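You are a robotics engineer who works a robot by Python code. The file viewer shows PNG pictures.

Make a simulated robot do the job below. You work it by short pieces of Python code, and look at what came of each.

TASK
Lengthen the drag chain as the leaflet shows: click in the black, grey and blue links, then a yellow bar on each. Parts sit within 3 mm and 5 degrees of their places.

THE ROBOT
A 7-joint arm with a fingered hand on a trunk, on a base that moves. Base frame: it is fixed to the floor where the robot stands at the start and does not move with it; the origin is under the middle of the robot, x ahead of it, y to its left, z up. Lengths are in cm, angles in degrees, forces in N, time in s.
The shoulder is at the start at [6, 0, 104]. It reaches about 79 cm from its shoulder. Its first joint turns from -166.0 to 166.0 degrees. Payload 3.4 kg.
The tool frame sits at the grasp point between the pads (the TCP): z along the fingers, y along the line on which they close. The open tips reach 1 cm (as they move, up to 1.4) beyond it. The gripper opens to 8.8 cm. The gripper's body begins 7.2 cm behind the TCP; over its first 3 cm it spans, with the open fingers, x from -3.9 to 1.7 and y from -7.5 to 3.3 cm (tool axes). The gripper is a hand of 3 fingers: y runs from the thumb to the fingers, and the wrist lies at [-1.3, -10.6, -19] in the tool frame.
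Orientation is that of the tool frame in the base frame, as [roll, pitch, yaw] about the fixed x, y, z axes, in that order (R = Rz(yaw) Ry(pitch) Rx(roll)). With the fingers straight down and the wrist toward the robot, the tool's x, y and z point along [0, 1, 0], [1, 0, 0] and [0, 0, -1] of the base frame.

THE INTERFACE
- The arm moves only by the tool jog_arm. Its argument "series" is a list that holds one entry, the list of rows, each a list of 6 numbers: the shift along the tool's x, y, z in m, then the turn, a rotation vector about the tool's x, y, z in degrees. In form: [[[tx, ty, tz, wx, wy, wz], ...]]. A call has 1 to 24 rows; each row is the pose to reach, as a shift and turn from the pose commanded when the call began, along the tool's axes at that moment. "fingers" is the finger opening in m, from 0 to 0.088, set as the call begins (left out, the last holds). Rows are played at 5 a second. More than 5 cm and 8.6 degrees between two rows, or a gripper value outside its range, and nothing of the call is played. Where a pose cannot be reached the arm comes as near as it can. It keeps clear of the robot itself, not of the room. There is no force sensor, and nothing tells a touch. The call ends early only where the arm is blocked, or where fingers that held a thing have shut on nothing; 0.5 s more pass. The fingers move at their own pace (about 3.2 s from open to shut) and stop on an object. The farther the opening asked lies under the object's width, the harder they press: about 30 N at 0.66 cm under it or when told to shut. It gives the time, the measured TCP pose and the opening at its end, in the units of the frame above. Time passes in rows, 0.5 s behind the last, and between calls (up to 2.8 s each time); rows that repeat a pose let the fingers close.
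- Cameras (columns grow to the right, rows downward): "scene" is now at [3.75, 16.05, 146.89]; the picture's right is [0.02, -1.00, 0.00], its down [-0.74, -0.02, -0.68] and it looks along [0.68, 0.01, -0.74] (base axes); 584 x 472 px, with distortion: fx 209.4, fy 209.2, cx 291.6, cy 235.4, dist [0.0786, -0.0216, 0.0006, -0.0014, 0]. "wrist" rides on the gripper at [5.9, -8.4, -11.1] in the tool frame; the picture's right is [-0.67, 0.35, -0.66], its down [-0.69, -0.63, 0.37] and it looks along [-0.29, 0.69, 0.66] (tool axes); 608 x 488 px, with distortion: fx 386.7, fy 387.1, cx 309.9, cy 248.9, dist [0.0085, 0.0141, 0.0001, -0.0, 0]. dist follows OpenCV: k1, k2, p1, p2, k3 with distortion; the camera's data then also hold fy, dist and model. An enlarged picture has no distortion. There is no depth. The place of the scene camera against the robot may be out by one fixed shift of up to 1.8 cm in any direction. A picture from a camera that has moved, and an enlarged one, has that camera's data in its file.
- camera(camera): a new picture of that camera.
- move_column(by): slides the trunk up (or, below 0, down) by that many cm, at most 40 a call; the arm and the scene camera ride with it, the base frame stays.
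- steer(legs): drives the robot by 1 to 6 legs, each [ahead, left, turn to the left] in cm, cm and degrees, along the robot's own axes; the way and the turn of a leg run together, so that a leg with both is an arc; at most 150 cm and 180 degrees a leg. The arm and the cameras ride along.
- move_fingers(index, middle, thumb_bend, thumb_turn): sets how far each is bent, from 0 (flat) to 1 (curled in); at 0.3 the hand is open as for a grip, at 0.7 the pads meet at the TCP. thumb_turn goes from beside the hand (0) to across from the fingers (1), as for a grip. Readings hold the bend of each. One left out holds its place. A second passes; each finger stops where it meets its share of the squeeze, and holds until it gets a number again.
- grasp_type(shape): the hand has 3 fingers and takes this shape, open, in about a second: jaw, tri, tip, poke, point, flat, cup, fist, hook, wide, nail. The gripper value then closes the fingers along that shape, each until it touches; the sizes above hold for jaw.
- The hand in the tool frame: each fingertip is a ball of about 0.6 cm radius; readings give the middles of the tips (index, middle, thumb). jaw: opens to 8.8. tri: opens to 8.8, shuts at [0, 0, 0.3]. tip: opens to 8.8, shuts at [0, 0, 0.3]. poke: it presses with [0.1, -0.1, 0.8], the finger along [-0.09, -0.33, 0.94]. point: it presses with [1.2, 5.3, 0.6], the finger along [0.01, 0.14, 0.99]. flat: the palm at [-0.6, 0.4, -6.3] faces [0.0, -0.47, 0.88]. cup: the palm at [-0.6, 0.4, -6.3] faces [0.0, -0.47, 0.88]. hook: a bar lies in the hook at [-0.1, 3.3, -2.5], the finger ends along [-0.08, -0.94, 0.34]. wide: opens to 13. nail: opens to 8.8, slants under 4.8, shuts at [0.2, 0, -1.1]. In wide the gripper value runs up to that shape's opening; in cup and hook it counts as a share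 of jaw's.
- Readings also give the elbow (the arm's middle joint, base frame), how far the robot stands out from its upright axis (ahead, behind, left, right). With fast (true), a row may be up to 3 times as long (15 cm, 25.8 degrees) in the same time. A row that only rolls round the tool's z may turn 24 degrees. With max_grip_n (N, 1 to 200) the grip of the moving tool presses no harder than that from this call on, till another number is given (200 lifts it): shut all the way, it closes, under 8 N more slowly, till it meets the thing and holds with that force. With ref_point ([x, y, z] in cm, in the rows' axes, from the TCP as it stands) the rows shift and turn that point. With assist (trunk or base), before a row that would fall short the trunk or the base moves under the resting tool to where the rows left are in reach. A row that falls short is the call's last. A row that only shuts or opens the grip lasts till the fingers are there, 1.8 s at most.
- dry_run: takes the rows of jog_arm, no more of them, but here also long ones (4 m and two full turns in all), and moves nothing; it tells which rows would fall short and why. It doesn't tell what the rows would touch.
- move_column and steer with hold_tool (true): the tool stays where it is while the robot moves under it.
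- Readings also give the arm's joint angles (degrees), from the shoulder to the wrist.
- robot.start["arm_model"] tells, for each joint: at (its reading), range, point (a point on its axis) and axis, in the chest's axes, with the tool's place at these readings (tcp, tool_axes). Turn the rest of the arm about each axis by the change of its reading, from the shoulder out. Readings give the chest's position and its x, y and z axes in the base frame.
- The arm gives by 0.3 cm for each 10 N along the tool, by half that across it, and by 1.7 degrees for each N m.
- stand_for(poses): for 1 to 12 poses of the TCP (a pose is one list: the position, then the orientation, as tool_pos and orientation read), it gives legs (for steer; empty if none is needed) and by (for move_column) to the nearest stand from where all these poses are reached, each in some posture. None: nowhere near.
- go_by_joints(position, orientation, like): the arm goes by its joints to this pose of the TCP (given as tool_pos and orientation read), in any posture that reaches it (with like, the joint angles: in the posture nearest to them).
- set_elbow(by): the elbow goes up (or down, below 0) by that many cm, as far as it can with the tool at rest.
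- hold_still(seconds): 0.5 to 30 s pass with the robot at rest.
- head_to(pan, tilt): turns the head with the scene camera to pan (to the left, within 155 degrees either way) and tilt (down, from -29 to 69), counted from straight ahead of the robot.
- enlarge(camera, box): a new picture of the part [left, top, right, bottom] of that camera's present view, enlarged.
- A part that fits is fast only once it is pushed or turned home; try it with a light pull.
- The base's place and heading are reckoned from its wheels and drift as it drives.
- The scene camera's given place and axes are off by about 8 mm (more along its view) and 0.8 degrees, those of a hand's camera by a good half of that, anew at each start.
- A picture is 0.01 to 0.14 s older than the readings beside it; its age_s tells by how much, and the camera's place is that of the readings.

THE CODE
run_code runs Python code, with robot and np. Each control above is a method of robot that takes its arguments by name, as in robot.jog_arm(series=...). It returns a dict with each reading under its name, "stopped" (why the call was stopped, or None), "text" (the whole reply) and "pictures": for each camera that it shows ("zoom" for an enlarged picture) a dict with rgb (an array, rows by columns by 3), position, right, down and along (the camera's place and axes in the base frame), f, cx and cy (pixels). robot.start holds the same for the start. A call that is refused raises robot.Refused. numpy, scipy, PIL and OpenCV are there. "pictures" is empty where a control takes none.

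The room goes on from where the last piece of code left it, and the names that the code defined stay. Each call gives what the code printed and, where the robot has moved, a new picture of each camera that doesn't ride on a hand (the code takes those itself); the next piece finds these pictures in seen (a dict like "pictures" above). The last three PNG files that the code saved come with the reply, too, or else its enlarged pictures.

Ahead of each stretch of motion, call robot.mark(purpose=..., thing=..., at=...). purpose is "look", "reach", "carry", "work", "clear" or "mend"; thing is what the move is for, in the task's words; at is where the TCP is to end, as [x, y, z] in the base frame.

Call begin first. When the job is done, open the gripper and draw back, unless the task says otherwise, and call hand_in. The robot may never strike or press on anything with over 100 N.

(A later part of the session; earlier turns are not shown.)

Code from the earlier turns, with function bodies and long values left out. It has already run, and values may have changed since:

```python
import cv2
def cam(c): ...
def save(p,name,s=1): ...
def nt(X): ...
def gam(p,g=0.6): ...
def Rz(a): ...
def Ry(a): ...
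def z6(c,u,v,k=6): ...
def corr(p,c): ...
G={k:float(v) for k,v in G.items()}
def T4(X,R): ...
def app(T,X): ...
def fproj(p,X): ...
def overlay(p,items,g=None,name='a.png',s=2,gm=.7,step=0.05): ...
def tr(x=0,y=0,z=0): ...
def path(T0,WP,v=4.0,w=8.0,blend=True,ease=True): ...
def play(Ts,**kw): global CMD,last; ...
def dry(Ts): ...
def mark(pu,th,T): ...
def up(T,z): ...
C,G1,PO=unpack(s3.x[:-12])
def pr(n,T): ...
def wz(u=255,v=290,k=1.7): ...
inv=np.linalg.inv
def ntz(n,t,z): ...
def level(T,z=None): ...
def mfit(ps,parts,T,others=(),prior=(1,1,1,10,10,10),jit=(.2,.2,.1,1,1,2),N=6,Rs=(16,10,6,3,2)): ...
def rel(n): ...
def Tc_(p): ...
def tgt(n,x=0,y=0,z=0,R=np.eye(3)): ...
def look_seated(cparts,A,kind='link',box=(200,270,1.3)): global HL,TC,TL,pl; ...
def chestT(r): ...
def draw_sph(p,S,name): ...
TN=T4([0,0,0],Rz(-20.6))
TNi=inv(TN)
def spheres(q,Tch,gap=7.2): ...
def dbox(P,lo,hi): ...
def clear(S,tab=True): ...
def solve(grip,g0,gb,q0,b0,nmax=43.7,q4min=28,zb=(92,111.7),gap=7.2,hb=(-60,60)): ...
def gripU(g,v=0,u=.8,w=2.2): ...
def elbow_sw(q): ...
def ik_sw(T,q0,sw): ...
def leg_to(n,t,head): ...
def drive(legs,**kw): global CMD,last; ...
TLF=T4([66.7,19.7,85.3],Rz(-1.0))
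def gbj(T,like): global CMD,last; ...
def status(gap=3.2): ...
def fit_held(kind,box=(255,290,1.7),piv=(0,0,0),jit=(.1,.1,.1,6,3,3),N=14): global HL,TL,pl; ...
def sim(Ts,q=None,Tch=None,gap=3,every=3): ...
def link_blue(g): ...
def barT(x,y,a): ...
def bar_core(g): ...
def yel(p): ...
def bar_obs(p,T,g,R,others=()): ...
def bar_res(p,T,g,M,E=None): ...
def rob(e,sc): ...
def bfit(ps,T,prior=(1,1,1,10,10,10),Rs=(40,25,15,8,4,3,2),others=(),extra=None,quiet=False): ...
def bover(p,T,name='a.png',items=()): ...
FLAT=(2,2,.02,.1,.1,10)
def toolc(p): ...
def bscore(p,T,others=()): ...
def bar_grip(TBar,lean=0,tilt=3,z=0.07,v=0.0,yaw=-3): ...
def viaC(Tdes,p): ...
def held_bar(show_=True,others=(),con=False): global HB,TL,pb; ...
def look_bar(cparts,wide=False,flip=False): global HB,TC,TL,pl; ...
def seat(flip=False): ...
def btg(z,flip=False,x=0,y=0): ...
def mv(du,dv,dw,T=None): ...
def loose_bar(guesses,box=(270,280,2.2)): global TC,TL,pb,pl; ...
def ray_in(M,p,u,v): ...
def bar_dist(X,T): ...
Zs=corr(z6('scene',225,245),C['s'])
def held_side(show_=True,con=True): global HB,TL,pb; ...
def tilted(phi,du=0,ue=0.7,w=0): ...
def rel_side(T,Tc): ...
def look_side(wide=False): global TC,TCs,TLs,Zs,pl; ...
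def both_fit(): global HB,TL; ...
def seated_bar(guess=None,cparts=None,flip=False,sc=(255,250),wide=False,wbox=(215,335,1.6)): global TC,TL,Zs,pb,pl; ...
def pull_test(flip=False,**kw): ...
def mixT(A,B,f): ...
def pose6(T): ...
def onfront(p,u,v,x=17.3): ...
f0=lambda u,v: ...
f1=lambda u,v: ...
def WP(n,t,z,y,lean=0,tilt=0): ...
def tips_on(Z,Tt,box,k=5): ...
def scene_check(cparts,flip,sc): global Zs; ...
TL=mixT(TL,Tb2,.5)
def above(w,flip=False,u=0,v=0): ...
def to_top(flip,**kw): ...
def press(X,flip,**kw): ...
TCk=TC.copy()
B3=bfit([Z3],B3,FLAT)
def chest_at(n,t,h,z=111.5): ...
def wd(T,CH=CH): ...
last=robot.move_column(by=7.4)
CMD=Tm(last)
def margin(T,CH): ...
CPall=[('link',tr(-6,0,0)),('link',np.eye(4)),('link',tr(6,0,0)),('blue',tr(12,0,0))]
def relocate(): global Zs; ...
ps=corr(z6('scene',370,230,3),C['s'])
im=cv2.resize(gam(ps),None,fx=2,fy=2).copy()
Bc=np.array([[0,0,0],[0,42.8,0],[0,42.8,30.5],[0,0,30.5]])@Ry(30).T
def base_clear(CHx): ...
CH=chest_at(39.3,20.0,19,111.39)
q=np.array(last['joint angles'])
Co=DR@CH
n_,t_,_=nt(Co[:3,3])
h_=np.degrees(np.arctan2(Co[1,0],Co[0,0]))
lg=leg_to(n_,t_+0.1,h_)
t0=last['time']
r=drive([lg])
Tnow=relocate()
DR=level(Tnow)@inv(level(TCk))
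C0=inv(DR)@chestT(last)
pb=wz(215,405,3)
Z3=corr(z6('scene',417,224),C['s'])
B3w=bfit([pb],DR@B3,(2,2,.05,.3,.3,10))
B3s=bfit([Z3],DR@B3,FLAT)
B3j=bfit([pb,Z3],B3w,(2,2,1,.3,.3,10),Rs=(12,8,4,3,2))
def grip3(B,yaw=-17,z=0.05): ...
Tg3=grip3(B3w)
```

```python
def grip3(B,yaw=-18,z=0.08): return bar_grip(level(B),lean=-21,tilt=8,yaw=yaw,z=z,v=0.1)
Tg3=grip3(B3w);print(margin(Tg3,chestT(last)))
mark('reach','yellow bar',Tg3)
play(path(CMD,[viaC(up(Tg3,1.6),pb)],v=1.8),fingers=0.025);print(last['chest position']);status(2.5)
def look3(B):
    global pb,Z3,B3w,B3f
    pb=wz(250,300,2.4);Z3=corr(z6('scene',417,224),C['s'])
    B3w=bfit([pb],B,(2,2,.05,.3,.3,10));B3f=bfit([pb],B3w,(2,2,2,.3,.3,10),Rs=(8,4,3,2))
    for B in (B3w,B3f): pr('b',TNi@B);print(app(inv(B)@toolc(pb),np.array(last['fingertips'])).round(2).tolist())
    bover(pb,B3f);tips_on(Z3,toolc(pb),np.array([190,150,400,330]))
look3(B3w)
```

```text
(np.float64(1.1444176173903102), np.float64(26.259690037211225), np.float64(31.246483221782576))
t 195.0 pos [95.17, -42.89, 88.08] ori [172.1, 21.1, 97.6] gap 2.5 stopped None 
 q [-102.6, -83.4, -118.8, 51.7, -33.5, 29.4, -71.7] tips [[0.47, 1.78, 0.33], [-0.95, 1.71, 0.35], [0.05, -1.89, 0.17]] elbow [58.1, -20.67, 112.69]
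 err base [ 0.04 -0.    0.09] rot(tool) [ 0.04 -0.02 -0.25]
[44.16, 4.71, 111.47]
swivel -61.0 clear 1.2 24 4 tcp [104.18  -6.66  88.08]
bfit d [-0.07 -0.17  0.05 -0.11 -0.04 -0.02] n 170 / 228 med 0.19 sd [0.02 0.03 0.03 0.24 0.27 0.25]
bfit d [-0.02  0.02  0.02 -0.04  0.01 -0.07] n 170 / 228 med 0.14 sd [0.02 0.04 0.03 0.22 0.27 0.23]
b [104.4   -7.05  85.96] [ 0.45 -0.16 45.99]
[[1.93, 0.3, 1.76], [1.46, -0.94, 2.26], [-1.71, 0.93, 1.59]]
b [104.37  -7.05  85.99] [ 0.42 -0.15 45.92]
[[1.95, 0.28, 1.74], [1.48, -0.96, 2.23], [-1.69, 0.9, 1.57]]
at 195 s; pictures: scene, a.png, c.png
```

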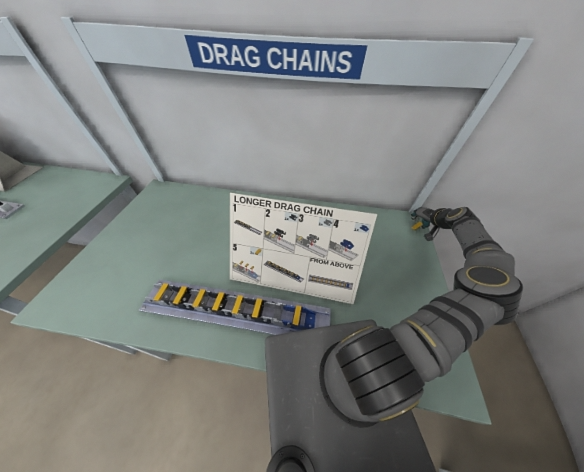

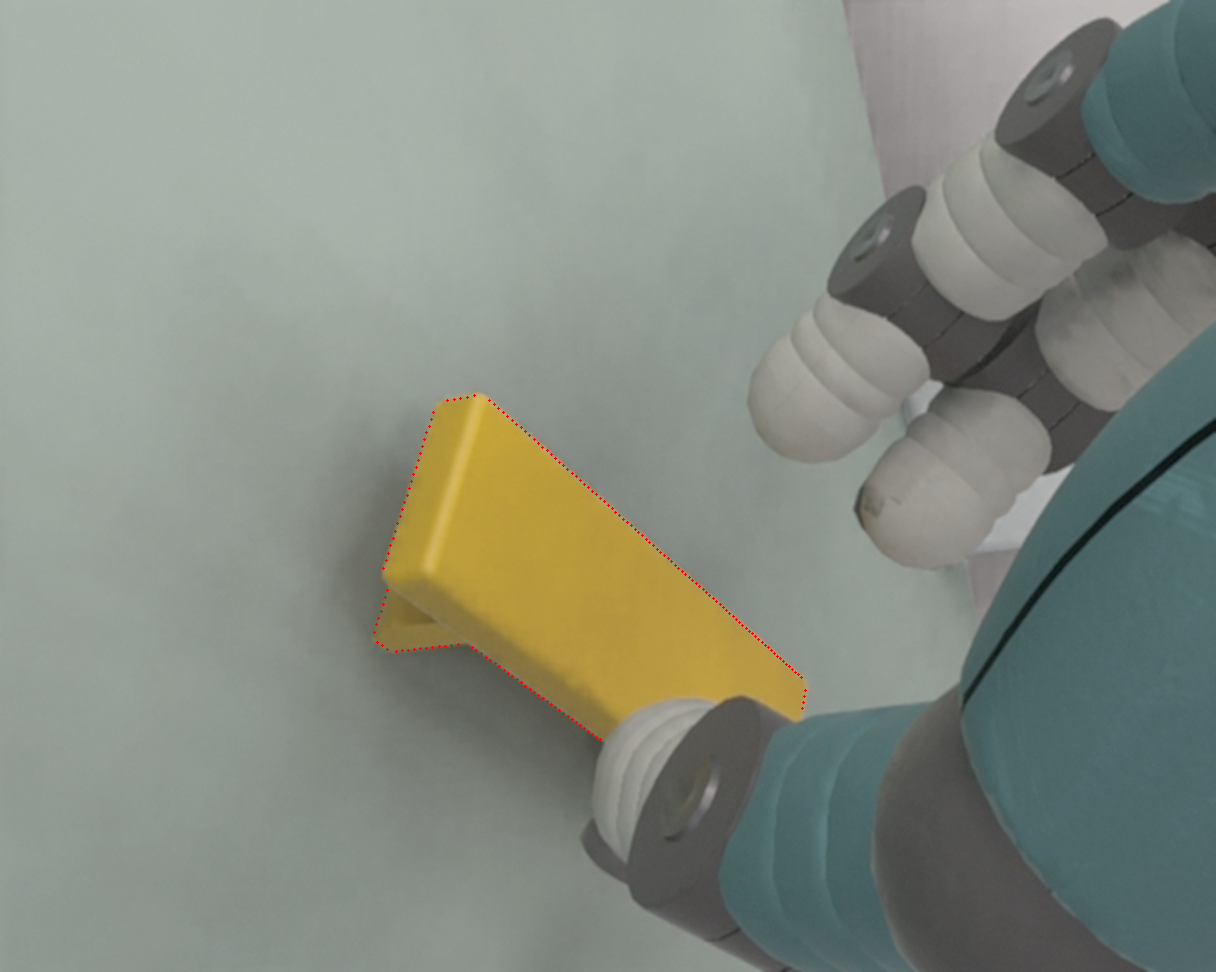

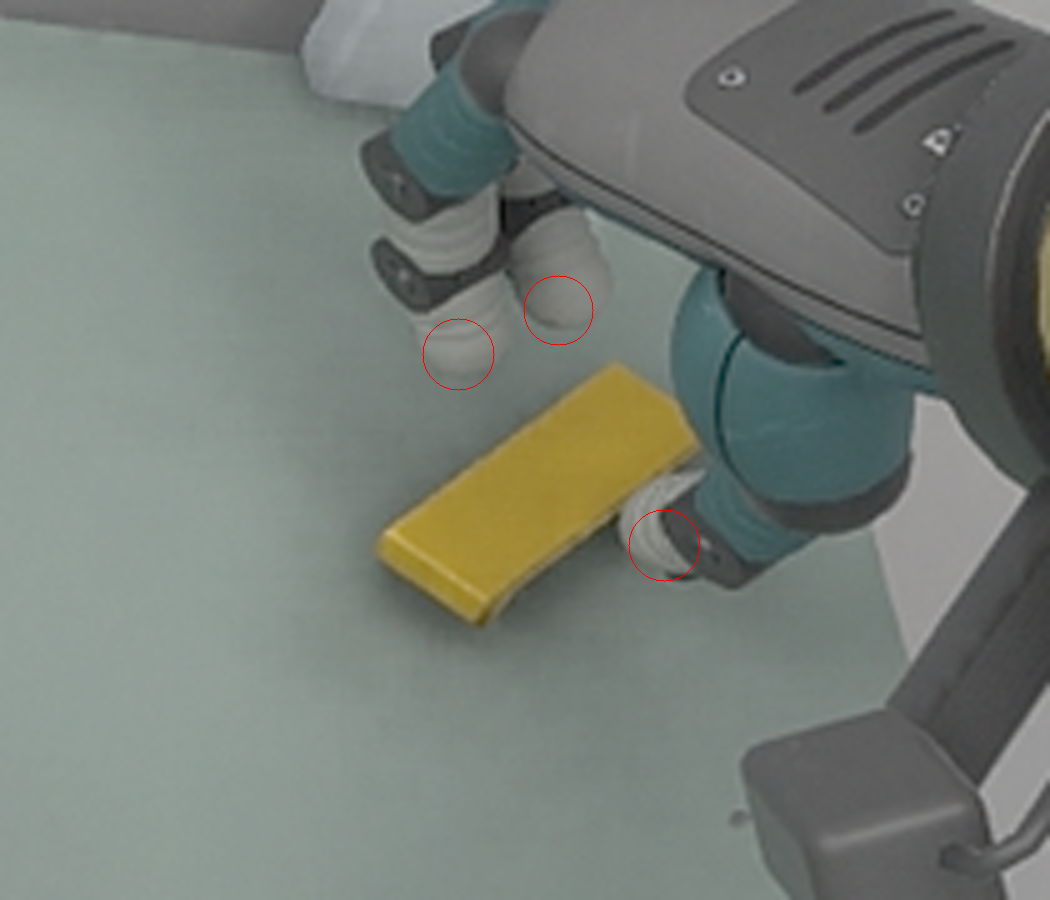

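```python
Tg3=tr(*(B3f[:3,:3]@[0.05,0,0]))@grip3(B3f,yaw=-15,z=0.08);print(margin(Tg3,chestT(last)))
Ts=path(CMD,[viaC(Tg3,pb)],v=0.45);dry(Ts)
play(Ts);print(last['chest position']);status(2.5)
look3(B3f)
```

```text
(np.float64(0.5917738669630239), np.float64(26.25967470444867), np.float64(31.246524135335008))
5 every row is in reach
fingertips at the last pose, as now bent (base frame): [[97.0, -42.2, 86.1], [97.2, -43.5, 86.6], [93.5, -43.5, 85.9]]
t 196.3 pos [95.28, -43.07, 86.45] ori [171.8, 20.9, 99.9] gap 2.5 stopped None 
 q [-106.9, -83.6, -127.3, 45.8, -15.1, 31.0, -85.7] tips [[0.47, 1.78, 0.33], [-0.95, 1.71, 0.35], [0.05, -1.89, 0.17]] elbow [59.51, -19.96, 112.72]
 err base [ 0.05 -0.07  0.11] rot(tool) [-0.09  0.03  0.19]
[44.16, 4.71, 111.5]
swivel -53.0 clear 1.1 24 4 tcp [104.34  -6.79  86.45]
bfit d [ 0.1  -0.06  0.03 -0.   -0.   -0.01] n 153 / 217 med 0.15 sd [0.02 0.03 0.03 0.23 0.26 0.28]
bfit d [-0.01  0.01  0.01  0.01  0.03 -0.02] n 153 / 217 med 0.14 sd [0.03 0.04 0.03 0.23 0.26 0.28]
b [104.48  -7.02  86.02] [ 0.41 -0.15 45.91]
[[1.93, 0.14, 0.17], [1.51, -1.12, 0.66], [-1.73, 0.61, -0.01]]
b [104.46  -7.02  86.03] [ 0.43 -0.13 45.89]
[[1.94, 0.13, 0.16], [1.52, -1.14, 0.65], [-1.72, 0.6, -0.02]]
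at 196 s; pictures: scene, a.png, c.png
```

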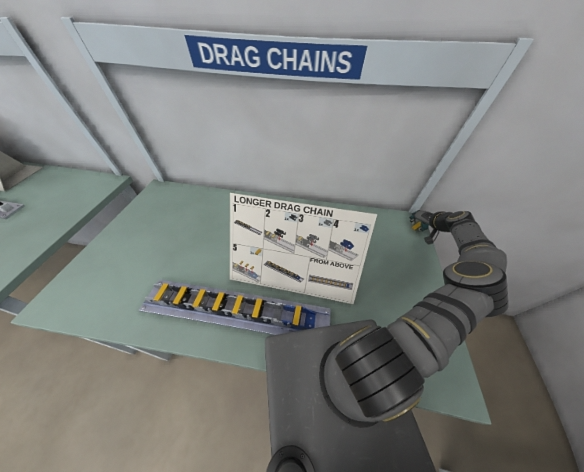

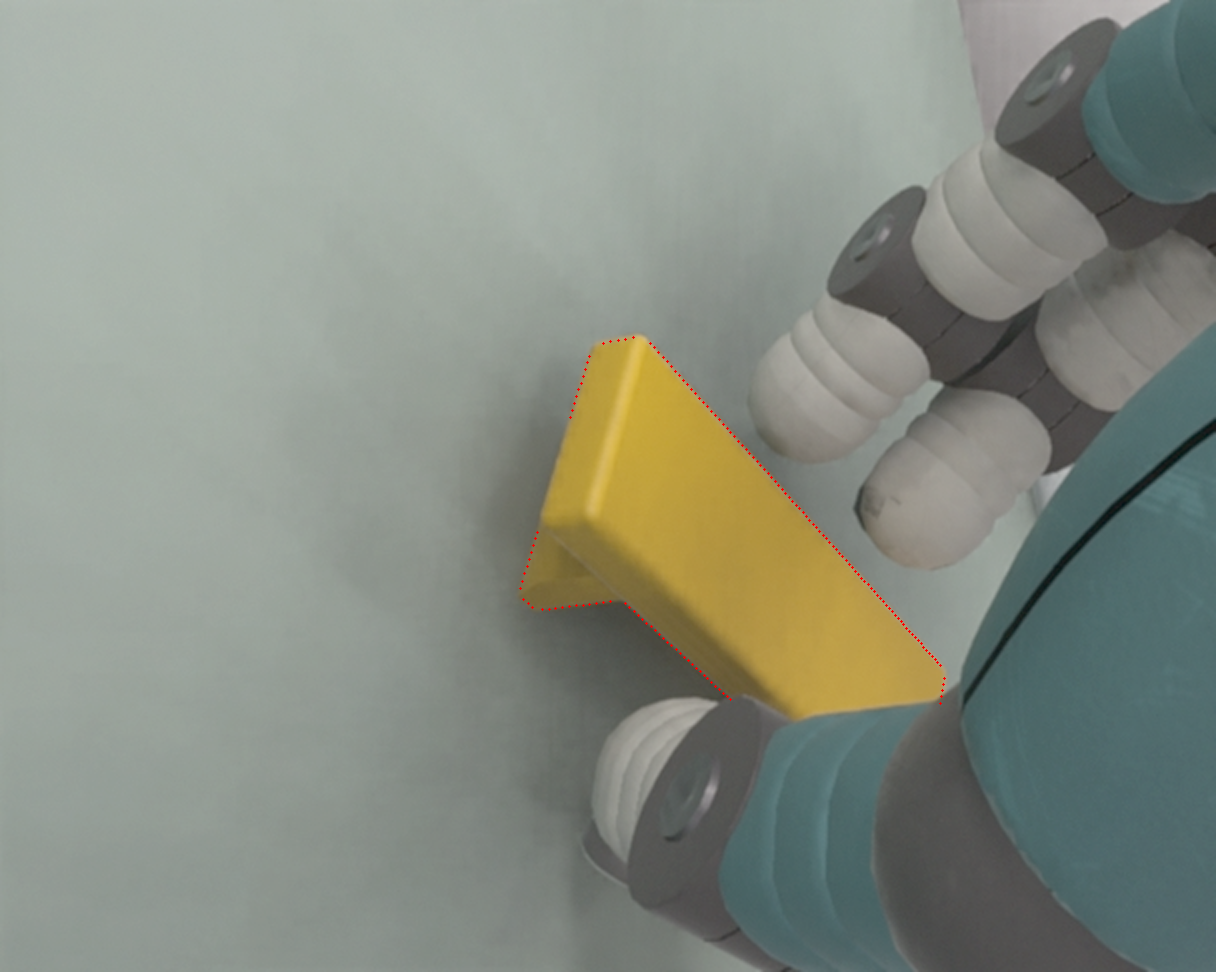

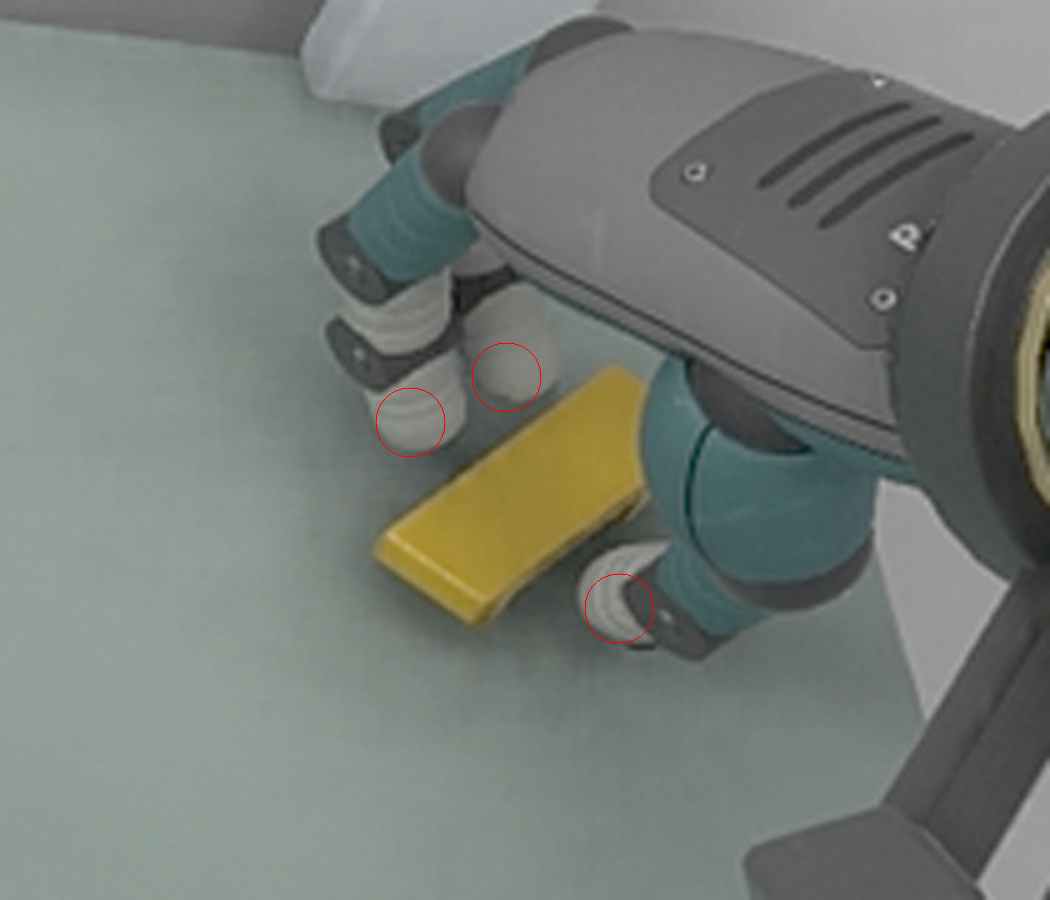

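```python
play([up(CMD,-0.1)]);play([CMD],fingers=0.0,max_grip_n=5)
pb=wz(265,300,2.8);out=[]
for a_ in (0,-6,-12,-18):
    for r_ in (0,-8):
        T=bfit([pb],B3f@T4([0,0,0],Rz(a_)@Ry(r_)),(1,1,1,10,15,15),quiet=True);out.append((bscore(pb,T),T))
out.sort(key=lambda b:-b[0]);print([round(o[0]) for o in out]);HB=inv(toolc(pb))@out[0][1]
held_bar(con=True);pr('bar',TNi@TL);pr('moved',inv(B3f)@TL)
Z3=corr(z6('scene',417,224),C['s']);tips_on(Z3,toolc(pb),np.array([190,150,400,330]))
```

```text
t 197.0 pos [95.3, -43.04, 86.35] ori [171.8, 21.1, 99.9] gap 2.51 stopped None 
 q [-106.8, -83.7, -127.2, 46.0, -15.3, 30.8, -85.7] tips [[0.47, 1.78, 0.33], [-0.95, 1.71, 0.35], [0.05, -1.89, 0.17]] elbow [59.1, -19.91, 112.38]
 err base [ 0.07 -0.04  0.11] rot(tool) [-0.09 -0.17  0.16]
t 198.5 pos [95.3, -43.04, 86.34] ori [171.8, 21.1, 99.9] gap 1.36 stopped None 
 q [-106.8, -83.7, -127.2, 46.0, -15.3, 30.8, -85.7] tips [[0.55, 1.01, 0.38], [-0.84, 1.28, 0.27], [-0.02, -1.41, 0.19]] elbow [59.1, -19.91, 112.38]
 err base [ 0.07 -0.04  0.1 ] rot(tool) [-0.09 -0.17  0.16]
[113, 113, 113, 113, 113, 113, 113, 104]
bfit d [ 0.03 -0.02 -0.02  0.05 -0.24  0.13] n 132 / 239 med 0.23 sd [0.04 0.04 0.03 0.51 0.55 0.67]
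tool in bar [0.16 0.23 0.24] [171.45  21.48  81.47]
[[1.27, 0.5, -0.17], [1.33, -0.76, 0.48], [-1.21, 0.27, -0.12]]
bar [104.35  -6.96  86.  ] [ 0.59  0.38 38.86]
moved [-0.04  0.12 -0.03] [ 0.15  0.46 -7.04]
at 199 s; pictures: scene, a.png, c.png
```

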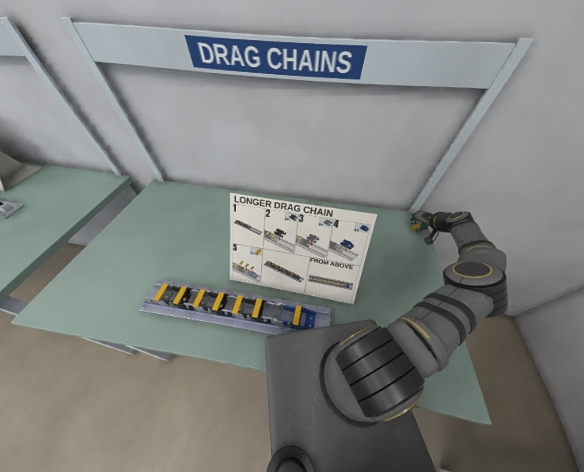

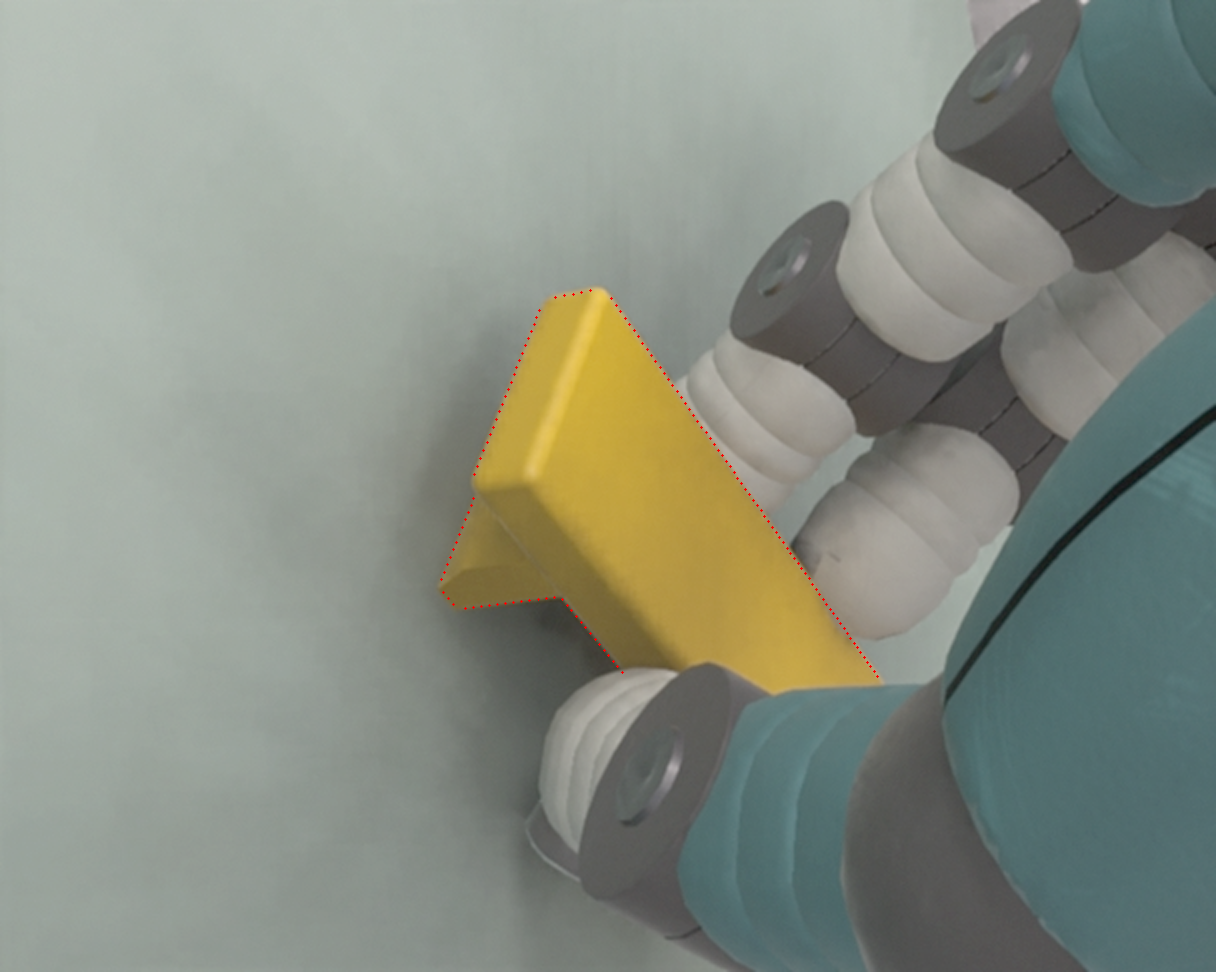

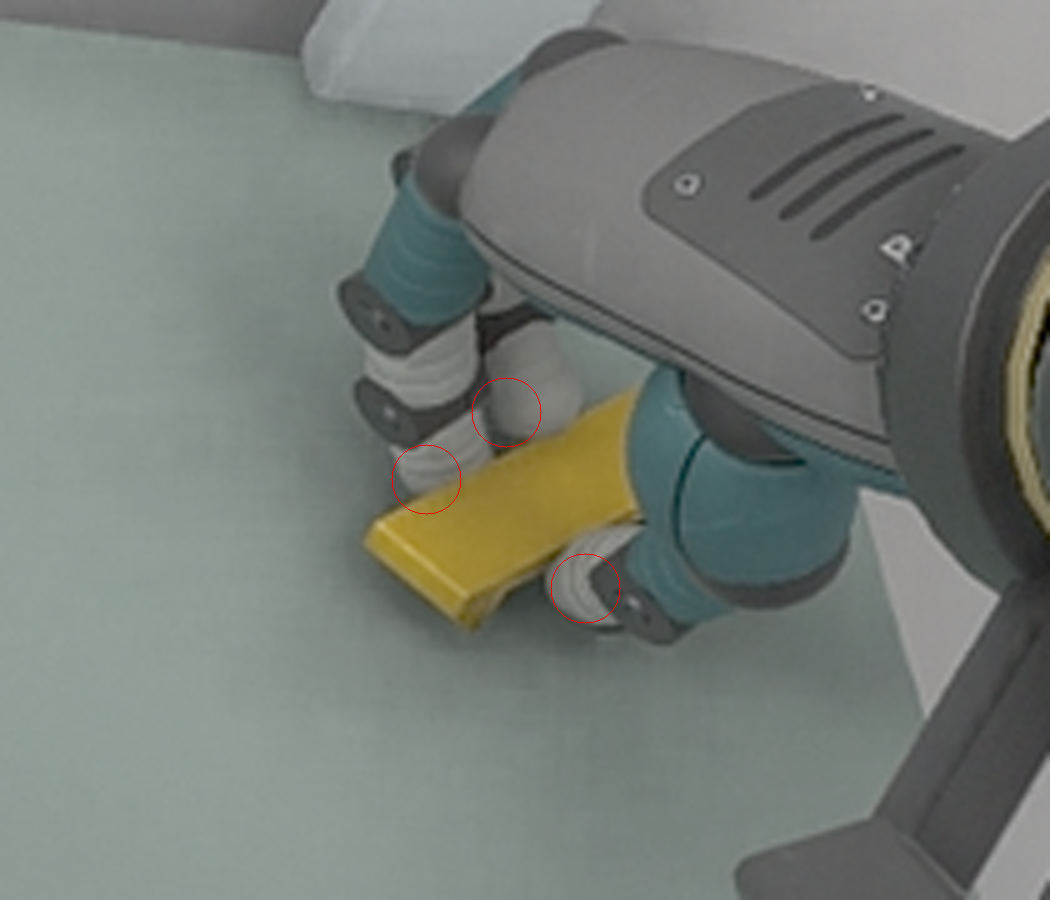

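```python
TCgrey=level(Tnow)@tr(6,0,0);TC=TCgrey
Tpg=seat(True)@inv(HB)
mark('carry','yellow bar',Tpg)
sh=lambda dn,dt,dz,T=None:tr(*(TN[:3,:3]@[dn,dt,dz]))@(CMD if T is None else T)
T1=sh(-.4,.4,1.4);T2=sh(-8,12,2.4);T2[:3,:3]=Rz(12)@T2[:3,:3]
Ts=[sh(0,0,.3),sh(-.1,.1,.8),T1]+path(T1,[T2],v=2.8)
dry(Ts);play(Ts);status(1.2);print(last['chest position'])
held_bar(con=True)
```

```text
9 every row is in reach
fingertips at the last pose, as now bent (base frame): [[92.8, -28.1, 88.2], [93.6, -29.2, 88.8], [90.8, -29.6, 88.3]]
t 200.9 pos [91.93, -28.91, 88.52] ori [171.9, 21.0, 112.0] gap 1.35 stopped None 
 q [-89.4, -66.6, -122.6, 94.0, -18.4, 15.6, -83.8] tips [[0.55, 1.01, 0.38], [-0.91, 1.22, 0.25], [-0.02, -1.41, 0.19]] elbow [52.1, -20.23, 120.02]
 err base [-0.03  0.05 -0.12] rot(tool) [-0.02 -0.05  0.08]
swivel -51.0 clear 14.0 31 0 tcp [96.22  5.28 88.52]
[44.15, 4.73, 111.5]
bfit d [ 0.04 -0.02 -0.06  2.72  0.96 -0.09] n 123 / 230 med 0.24 sd [0.04 0.04 0.03 0.72 0.5  0.98]
tool in bar [0.12 0.27 0.3 ] [169.97  24.02  80.99]
[[1.23, 0.52, -0.11], [1.21, -0.76, 0.64], [-1.25, 0.29, -0.09]]
at 201 s; pictures: scene, a.png
```

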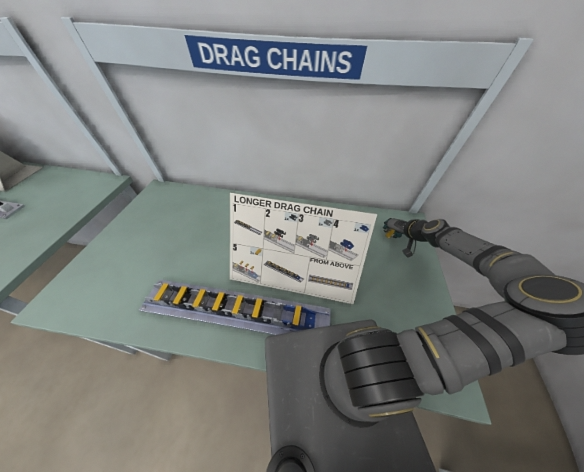

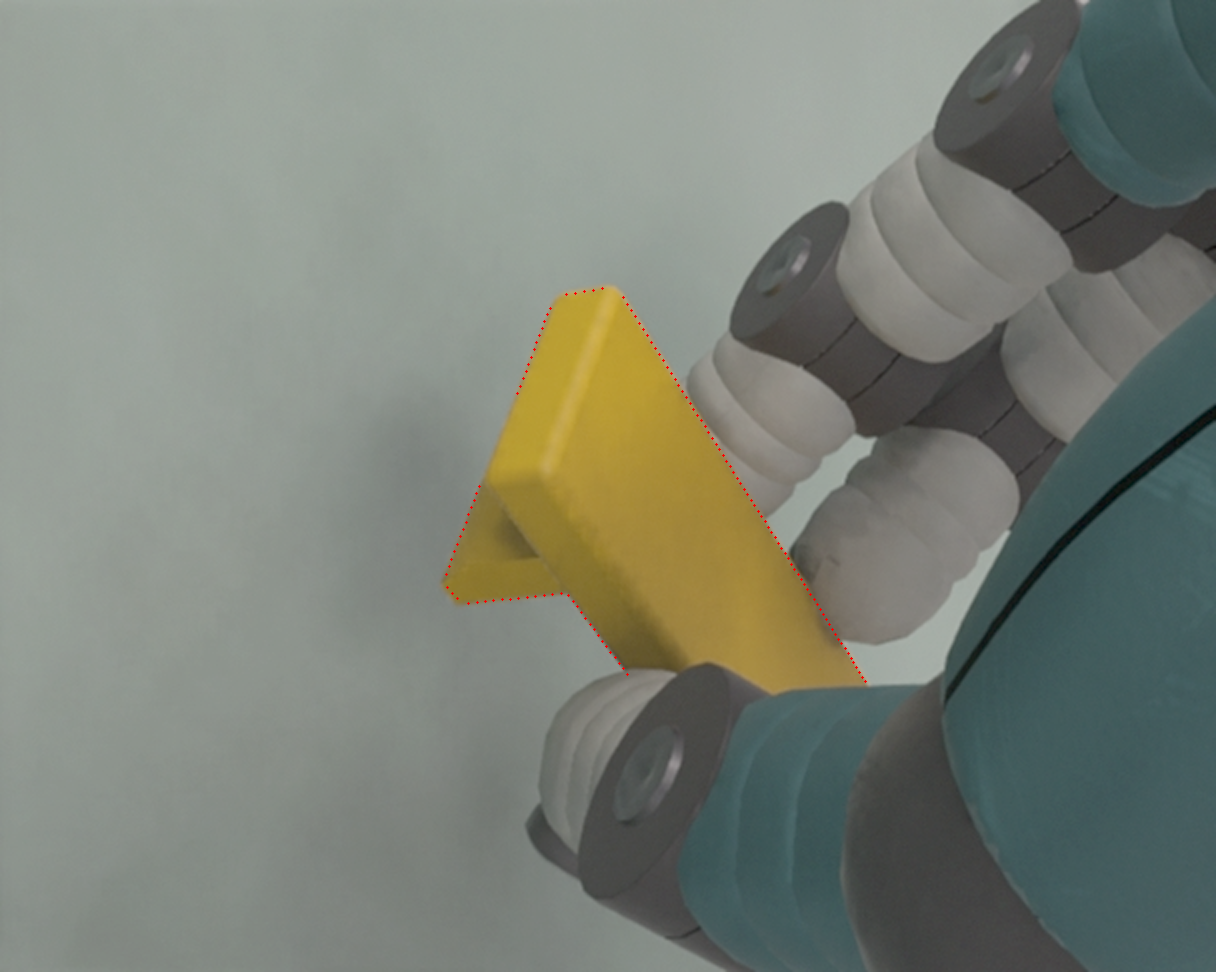

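```python
held_bar(con=True,show_=False)
Tpg=seat(True)@inv(HB);q=np.array(last['joint angles'])
for back,left,turn in ((24,1,0),(28,3,0),(26,6,-8),(28,10,-10)):
    CHn=chestT(last)@T4([-back,left,0],Rz(turn));T0=CHn@inv(chestT(last))@CMD
    print(back,left,turn,nt(CHn[:3,3]),nt(T0[:3,3]),round(wd(Tpg,CHn),1))
    W1=mixT(T0,Tpg,.35);W1[:3,3]=ntz(61,13,90.5);W2=mixT(T0,Tpg,.7);W2[:3,3]=ntz(58.3,27,93.3)
    Ts=path(T0,[W1,W2,sh(0,-3,3.0,Tpg),up(Tpg,1.6)],v=[3,3,3,1.5],w=6)
    sim(Ts,q,TNi@CHn,gap=1.2,every=4)
```

```text
bfit d [ 0.    0.   -0.    0.01 -0.02  0.02] n 121 / 230 med 0.22 sd [0.04 0.04 0.03 0.71 0.5  0.98]
tool in bar [0.12 0.27 0.3 ] [169.99  24.03  80.98]
[[1.23, 0.52, -0.11], [1.21, -0.76, 0.64], [-1.25, 0.29, -0.09]]
24 1 0 [ 16.62  13.16 111.49] [73.23 -1.55 88.62] 32.2
0 [ -88.  -65. -122.   98.  -19.   14.  -84.] 0.0 5.4 27 6
4 [ -78.  -57. -116.  123.  -19.    6.  -85.] 0.0 6.6 27 6
8 [ -80.  -50. -110.  138.  -17.   -2.  -83.] 0.0 7.4 26 0
12 [ -99.  -43. -108.  139.  -11.   -8.  -79.] 0.0 6.6 25 3
16 [-128.  -44. -118.  129.   -5.  -11.  -78.] 0.0 1.1 27 3
18 [-135.  -45. -122.  127.   -3.  -13.  -79.] 0.0 0.2 27 3
28 3 0 [ 12.19  13.76 111.49] [68.8  -0.94 88.62] 35.9
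0 [ -88.  -66. -122.   97.  -19.   15.  -84.] 0.0 5.5 27 6
4 [ -84.  -58. -117.  119.  -19.    7.  -84.] 0.0 6.8 27 6
8 [ -91.  -51. -113.  129.  -17.    1.  -81.] 0.0 8.2 26 0
12 [-111.  -47. -115.  127.  -13.   -3.  -78.] 0.0 4.0 25 3
16 [-133.  -49. -123.  118.   -9.   -6.  -77.] 0.0 0.5 27 3
17 [-135.  -49. -124.  118.   -9.   -6.  -76.] 0.0 0.2 27 3
26 6 -8 [ 13.12  17.25 111.49] [67.13 -5.19 88.62] 33.9
0 [ -88.  -66. -122.   97.  -19.   15.  -84.] 0.0 5.4 27 6
4 [ -86.  -58. -118.  118.  -19.    6.  -84.] 0.0 6.6 27 6
8 [ -90.  -52. -113.  131.  -18.    1.  -82.] 0.0 7.3 26 0
12 [-105.  -48. -110.  133.  -15.   -2.  -80.] 0.0 6.7 25 3
16 [-129.  -49. -117.  125.  -13.   -4.  -79.] 0.0 1.1 27 3
18 [-135.  -49. -121.  123.  -11.   -6.  -78.] 0.0 0.2 27 3
28 10 -10 [  9.93  20.39 111.49] [63.13 -3.92 88.62] 36.0
0 [ -89.  -66. -122.   97.  -19.   15.  -84.] 0.0 5.4 27 6
4 [ -90.  -60. -118.  113.  -19.    9.  -84.] 0.0 6.7 27 6
8 [ -95.  -55. -113.  123.  -19.    6.  -83.] 0.0 8.0 26 0
12 [-110.  -53. -112.  124.  -18.    4.  -81.] 0.0 4.2 25 3
16 [-130.  -54. -118.  118.  -17.    1.  -79.] 0.0 0.5 27 3
17 [-132.  -54. -119.  117.  -17.    0.  -79.] 0.0 0.2 27 3
at 201 s; pictures: 496_zoom.png
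```

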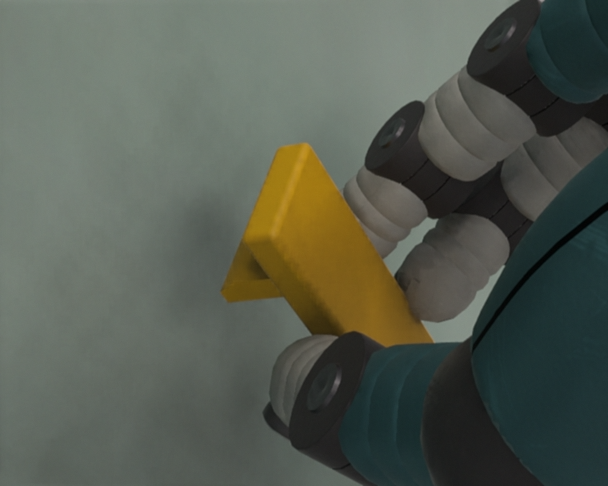

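```python
r=drive([[-25.0,1.2,0.0]]);print(r['stopped'])
Tnow=relocate();DR=level(Tnow)@inv(level(TCk));DR[2,3]=0
held_bar(con=True)
TC=level(Tnow)@tr(6,0,0);TC[2,3]=86.12;Tpg=seat(True)@inv(HB)
W1=mixT(CMD,Tpg,.35);W1[:3,3]=ntz(61.5,13,90.7);W2=mixT(CMD,Tpg,.7);W2[:3,3]=ntz(58.4,26.5,93.3)
Ts=path(CMD,[W1,W2,sh(0,-2.5,3.1,Tpg),up(Tpg,1.6)],v=[3,3,3,1.4],w=6)
dry(Ts);sim(Ts,gap=1.2,every=4)
for T in Ts: print(nt((T@HB)[:3,3]).round(1),end=' ')
```

```text
t 202.7 pos [67.26, -27.08, 88.65] ori [171.9, 20.8, 111.8] gap 1.35 stopped None 
 q [-89.4, -66.6, -122.6, 93.9, -18.3, 15.8, -83.8] tips [[0.55, 1.01, 0.38], [-0.91, 1.22, 0.25], [-0.02, -1.41, 0.19]] elbow [27.03, -18.32, 120.17]
[19.47, 6.85, -2.3] [15.81 13.26  0.  ] [ 15.81  13.1  111.54]
None
scores [0.74, 0.74, 0.74, 0.74, 0.74, 0.74, 0.74, 0.74, 0.74, 0.73, 0.73, 0.73, 0.73, 0.73, 0.73, 0.73, 0.73, 0.73, 0.7, 0.55, 0.54, 0.42, 0.42, 0.42, 0.42, 0.42, 0.41, 0.41, 0.41, 0.4, 0.38, 0.37, 0.37, 0.36, 0.36, 0.29, 0.27, 0.27, 0.27, 0.22]
fit d [ 0.01 -0.01  0.02  0.04 -0.01 -0.01] n 3507 / 3634 med 0.34 sd [0.01 0.02 0.03 0.08 0.07 0.06]
black link now [58.95 48.19 86.13] [  0.17   0.13 -90.75]
bfit d [ 0.   -0.   -0.    0.01  0.05  0.  ] n 123 / 229 med 0.2 sd [0.04 0.04 0.03 0.71 0.51 0.99]
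tool in bar [0.12 0.27 0.3 ] [169.93  24.04  80.95]
[[1.23, 0.52, -0.11], [1.21, -0.76, 0.64], [-1.25, 0.29, -0.09]]
19 every row is in reach
fingertips at the last pose, as now bent (base frame): [[69.6, 20.2, 91.0], [70.9, 19.7, 91.7], [69.0, 17.8, 91.0]]
0 [ -88.  -65. -122.   97.  -18.   14.  -84.] 0.0 5.5 27 6
4 [ -80.  -57. -116.  122.  -19.    6.  -84.] 0.0 6.7 27 6
8 [ -83.  -50. -111.  136.  -17.   -1.  -82.] 0.0 7.3 26 0
12 [-102.  -44. -110.  137.  -11.   -7.  -79.] 0.0 6.5 25 3
16 [-129.  -44. -119.  127.   -6.  -10.  -78.] 0.0 1.2 27 3
18 [-135.  -45. -123.  125.   -4.  -12.  -78.] 0.0 0.2 27 3
[71.7 -0.8 88.5] [70.   1.5 88.8] [68.3  3.8 89.1] [66.6  6.1 89.5] [64.9  8.5 89.8] [63.2 10.8 90.1] [61.8 13.2 90.5] [61.  15.9 91. ] [60.3 18.7 91.5] [59.7 21.5 92.1] [59.1 24.3 92.6] [58.7 27.1 92.9] [58.7 30.  92.9] [58.7 32.9 92.9] [58.8 35.8 92.8] [58.8 38.5 92.7] [58.9 40.4 92.3] [58.9 41.6 91.6] [58.9 42.2 91.3]
at 203 s; pictures: scene, a.png
```

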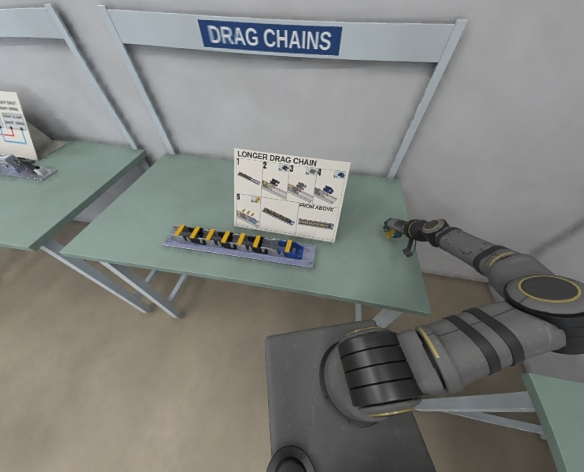

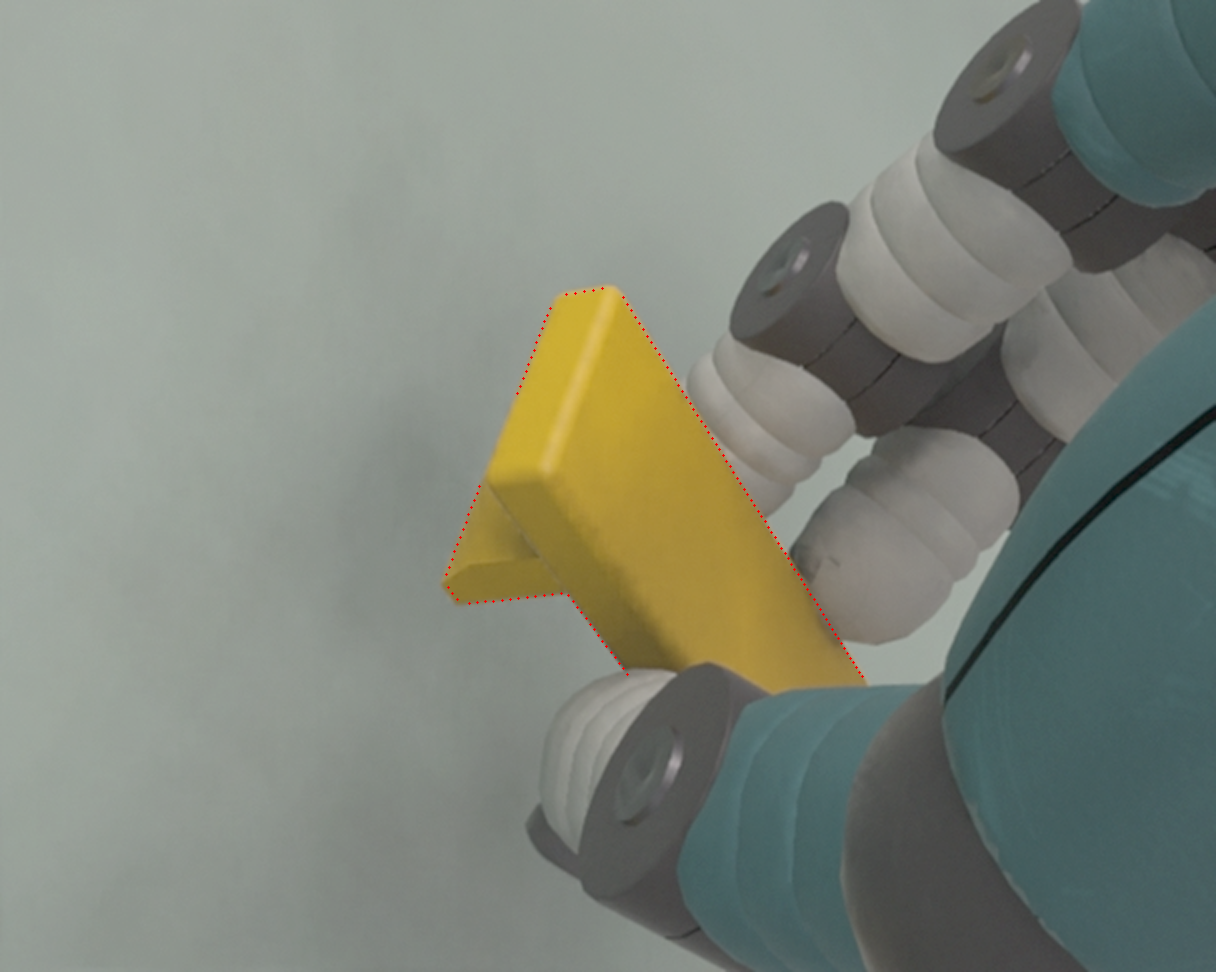

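```python
CPg=[('link',np.eye(4)),('link',tr(-6,0,0)),('blue',tr(6,0,0)),('link',tr(-12,0,0))]
mark('carry','yellow bar',Tpg)
play(Ts);status(1.2)
ps=corr(cam('scene'),C['s']);scg=tuple(fproj(ps,seat()[None,:3,3])[0])
D=look_bar(CPg,True,True);Tb2=scene_check(CPg,True,scg)
```

```text
t 207.1 pos [69.29, 18.95, 91.44] ori [169.6, 23.8, 149.7] gap 1.39 stopped None 
 q [-135.2, -45.0, -123.0, 125.3, -7.5, -11.8, -74.6] tips [[0.48, 1.03, 0.28], [-0.91, 1.22, 0.25], [-0.02, -1.41, 0.19]] elbow [41.12, -5.81, 128.54]
 err base [-0.45 -0.03 -0.13] rot(tool) [-0.37  0.25 -0.05]
swivel -37.0 clear 0.1 27 3 tcp [58.19 42.12 91.44]
bfit d [-0.06  0.01  0.04  1.4  -1.37  0.44] n 113 / 240 med 0.28 sd [0.05 0.04 0.03 0.46 0.5  0.66]
tool in bar [0.18 0.26 0.25] [171.18  25.63  81.03]
[[1.29, 0.48, -0.06], [1.28, -0.77, 0.59], [-1.2, 0.29, -0.11]]
scores [0.63, 0.62, 0.62, 0.62, 0.58, 0.4, 0.39, 0.36, 0.31, 0.24, 0.23, 0.21, 0.2, 0.2, 0.19, 0.17]
fit d [-0.    0.   -0.    0.03  0.02  0.  ] n 2159 / 2451 med 0.51 sd [0.01 0.01 0.01 0.07 0.05 0.04]
link [69.62 18.82 86.07] [  -0.08    0.08 -111.42]
bar rel. its place [ 0.04 -0.02  1.65] [ 1.45 -1.48  0.65]
scores [0.56, 0.56, 0.56, 0.56, 0.56, 0.56, 0.48, 0.39, 0.39, 0.35, 0.33, 0.31]
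fit d [ 0.01 -0.02  0.05  0.03 -0.18 -0.08] n 3264 / 4012 med 0.41 sd [0.01 0.03 0.04 0.11 0.09 0.06]
bfit d [-0.07  0.06  0.06 -0.11  0.18 -0.57] n 170 / 391 med 0.27 sd [0.03 0.03 0.02 0.45 0.49 0.63]
both [-0.03  0.04  1.71] [ 1.35 -1.29  0.08]
at 207 s; pictures: scene, a.png, c.png
```

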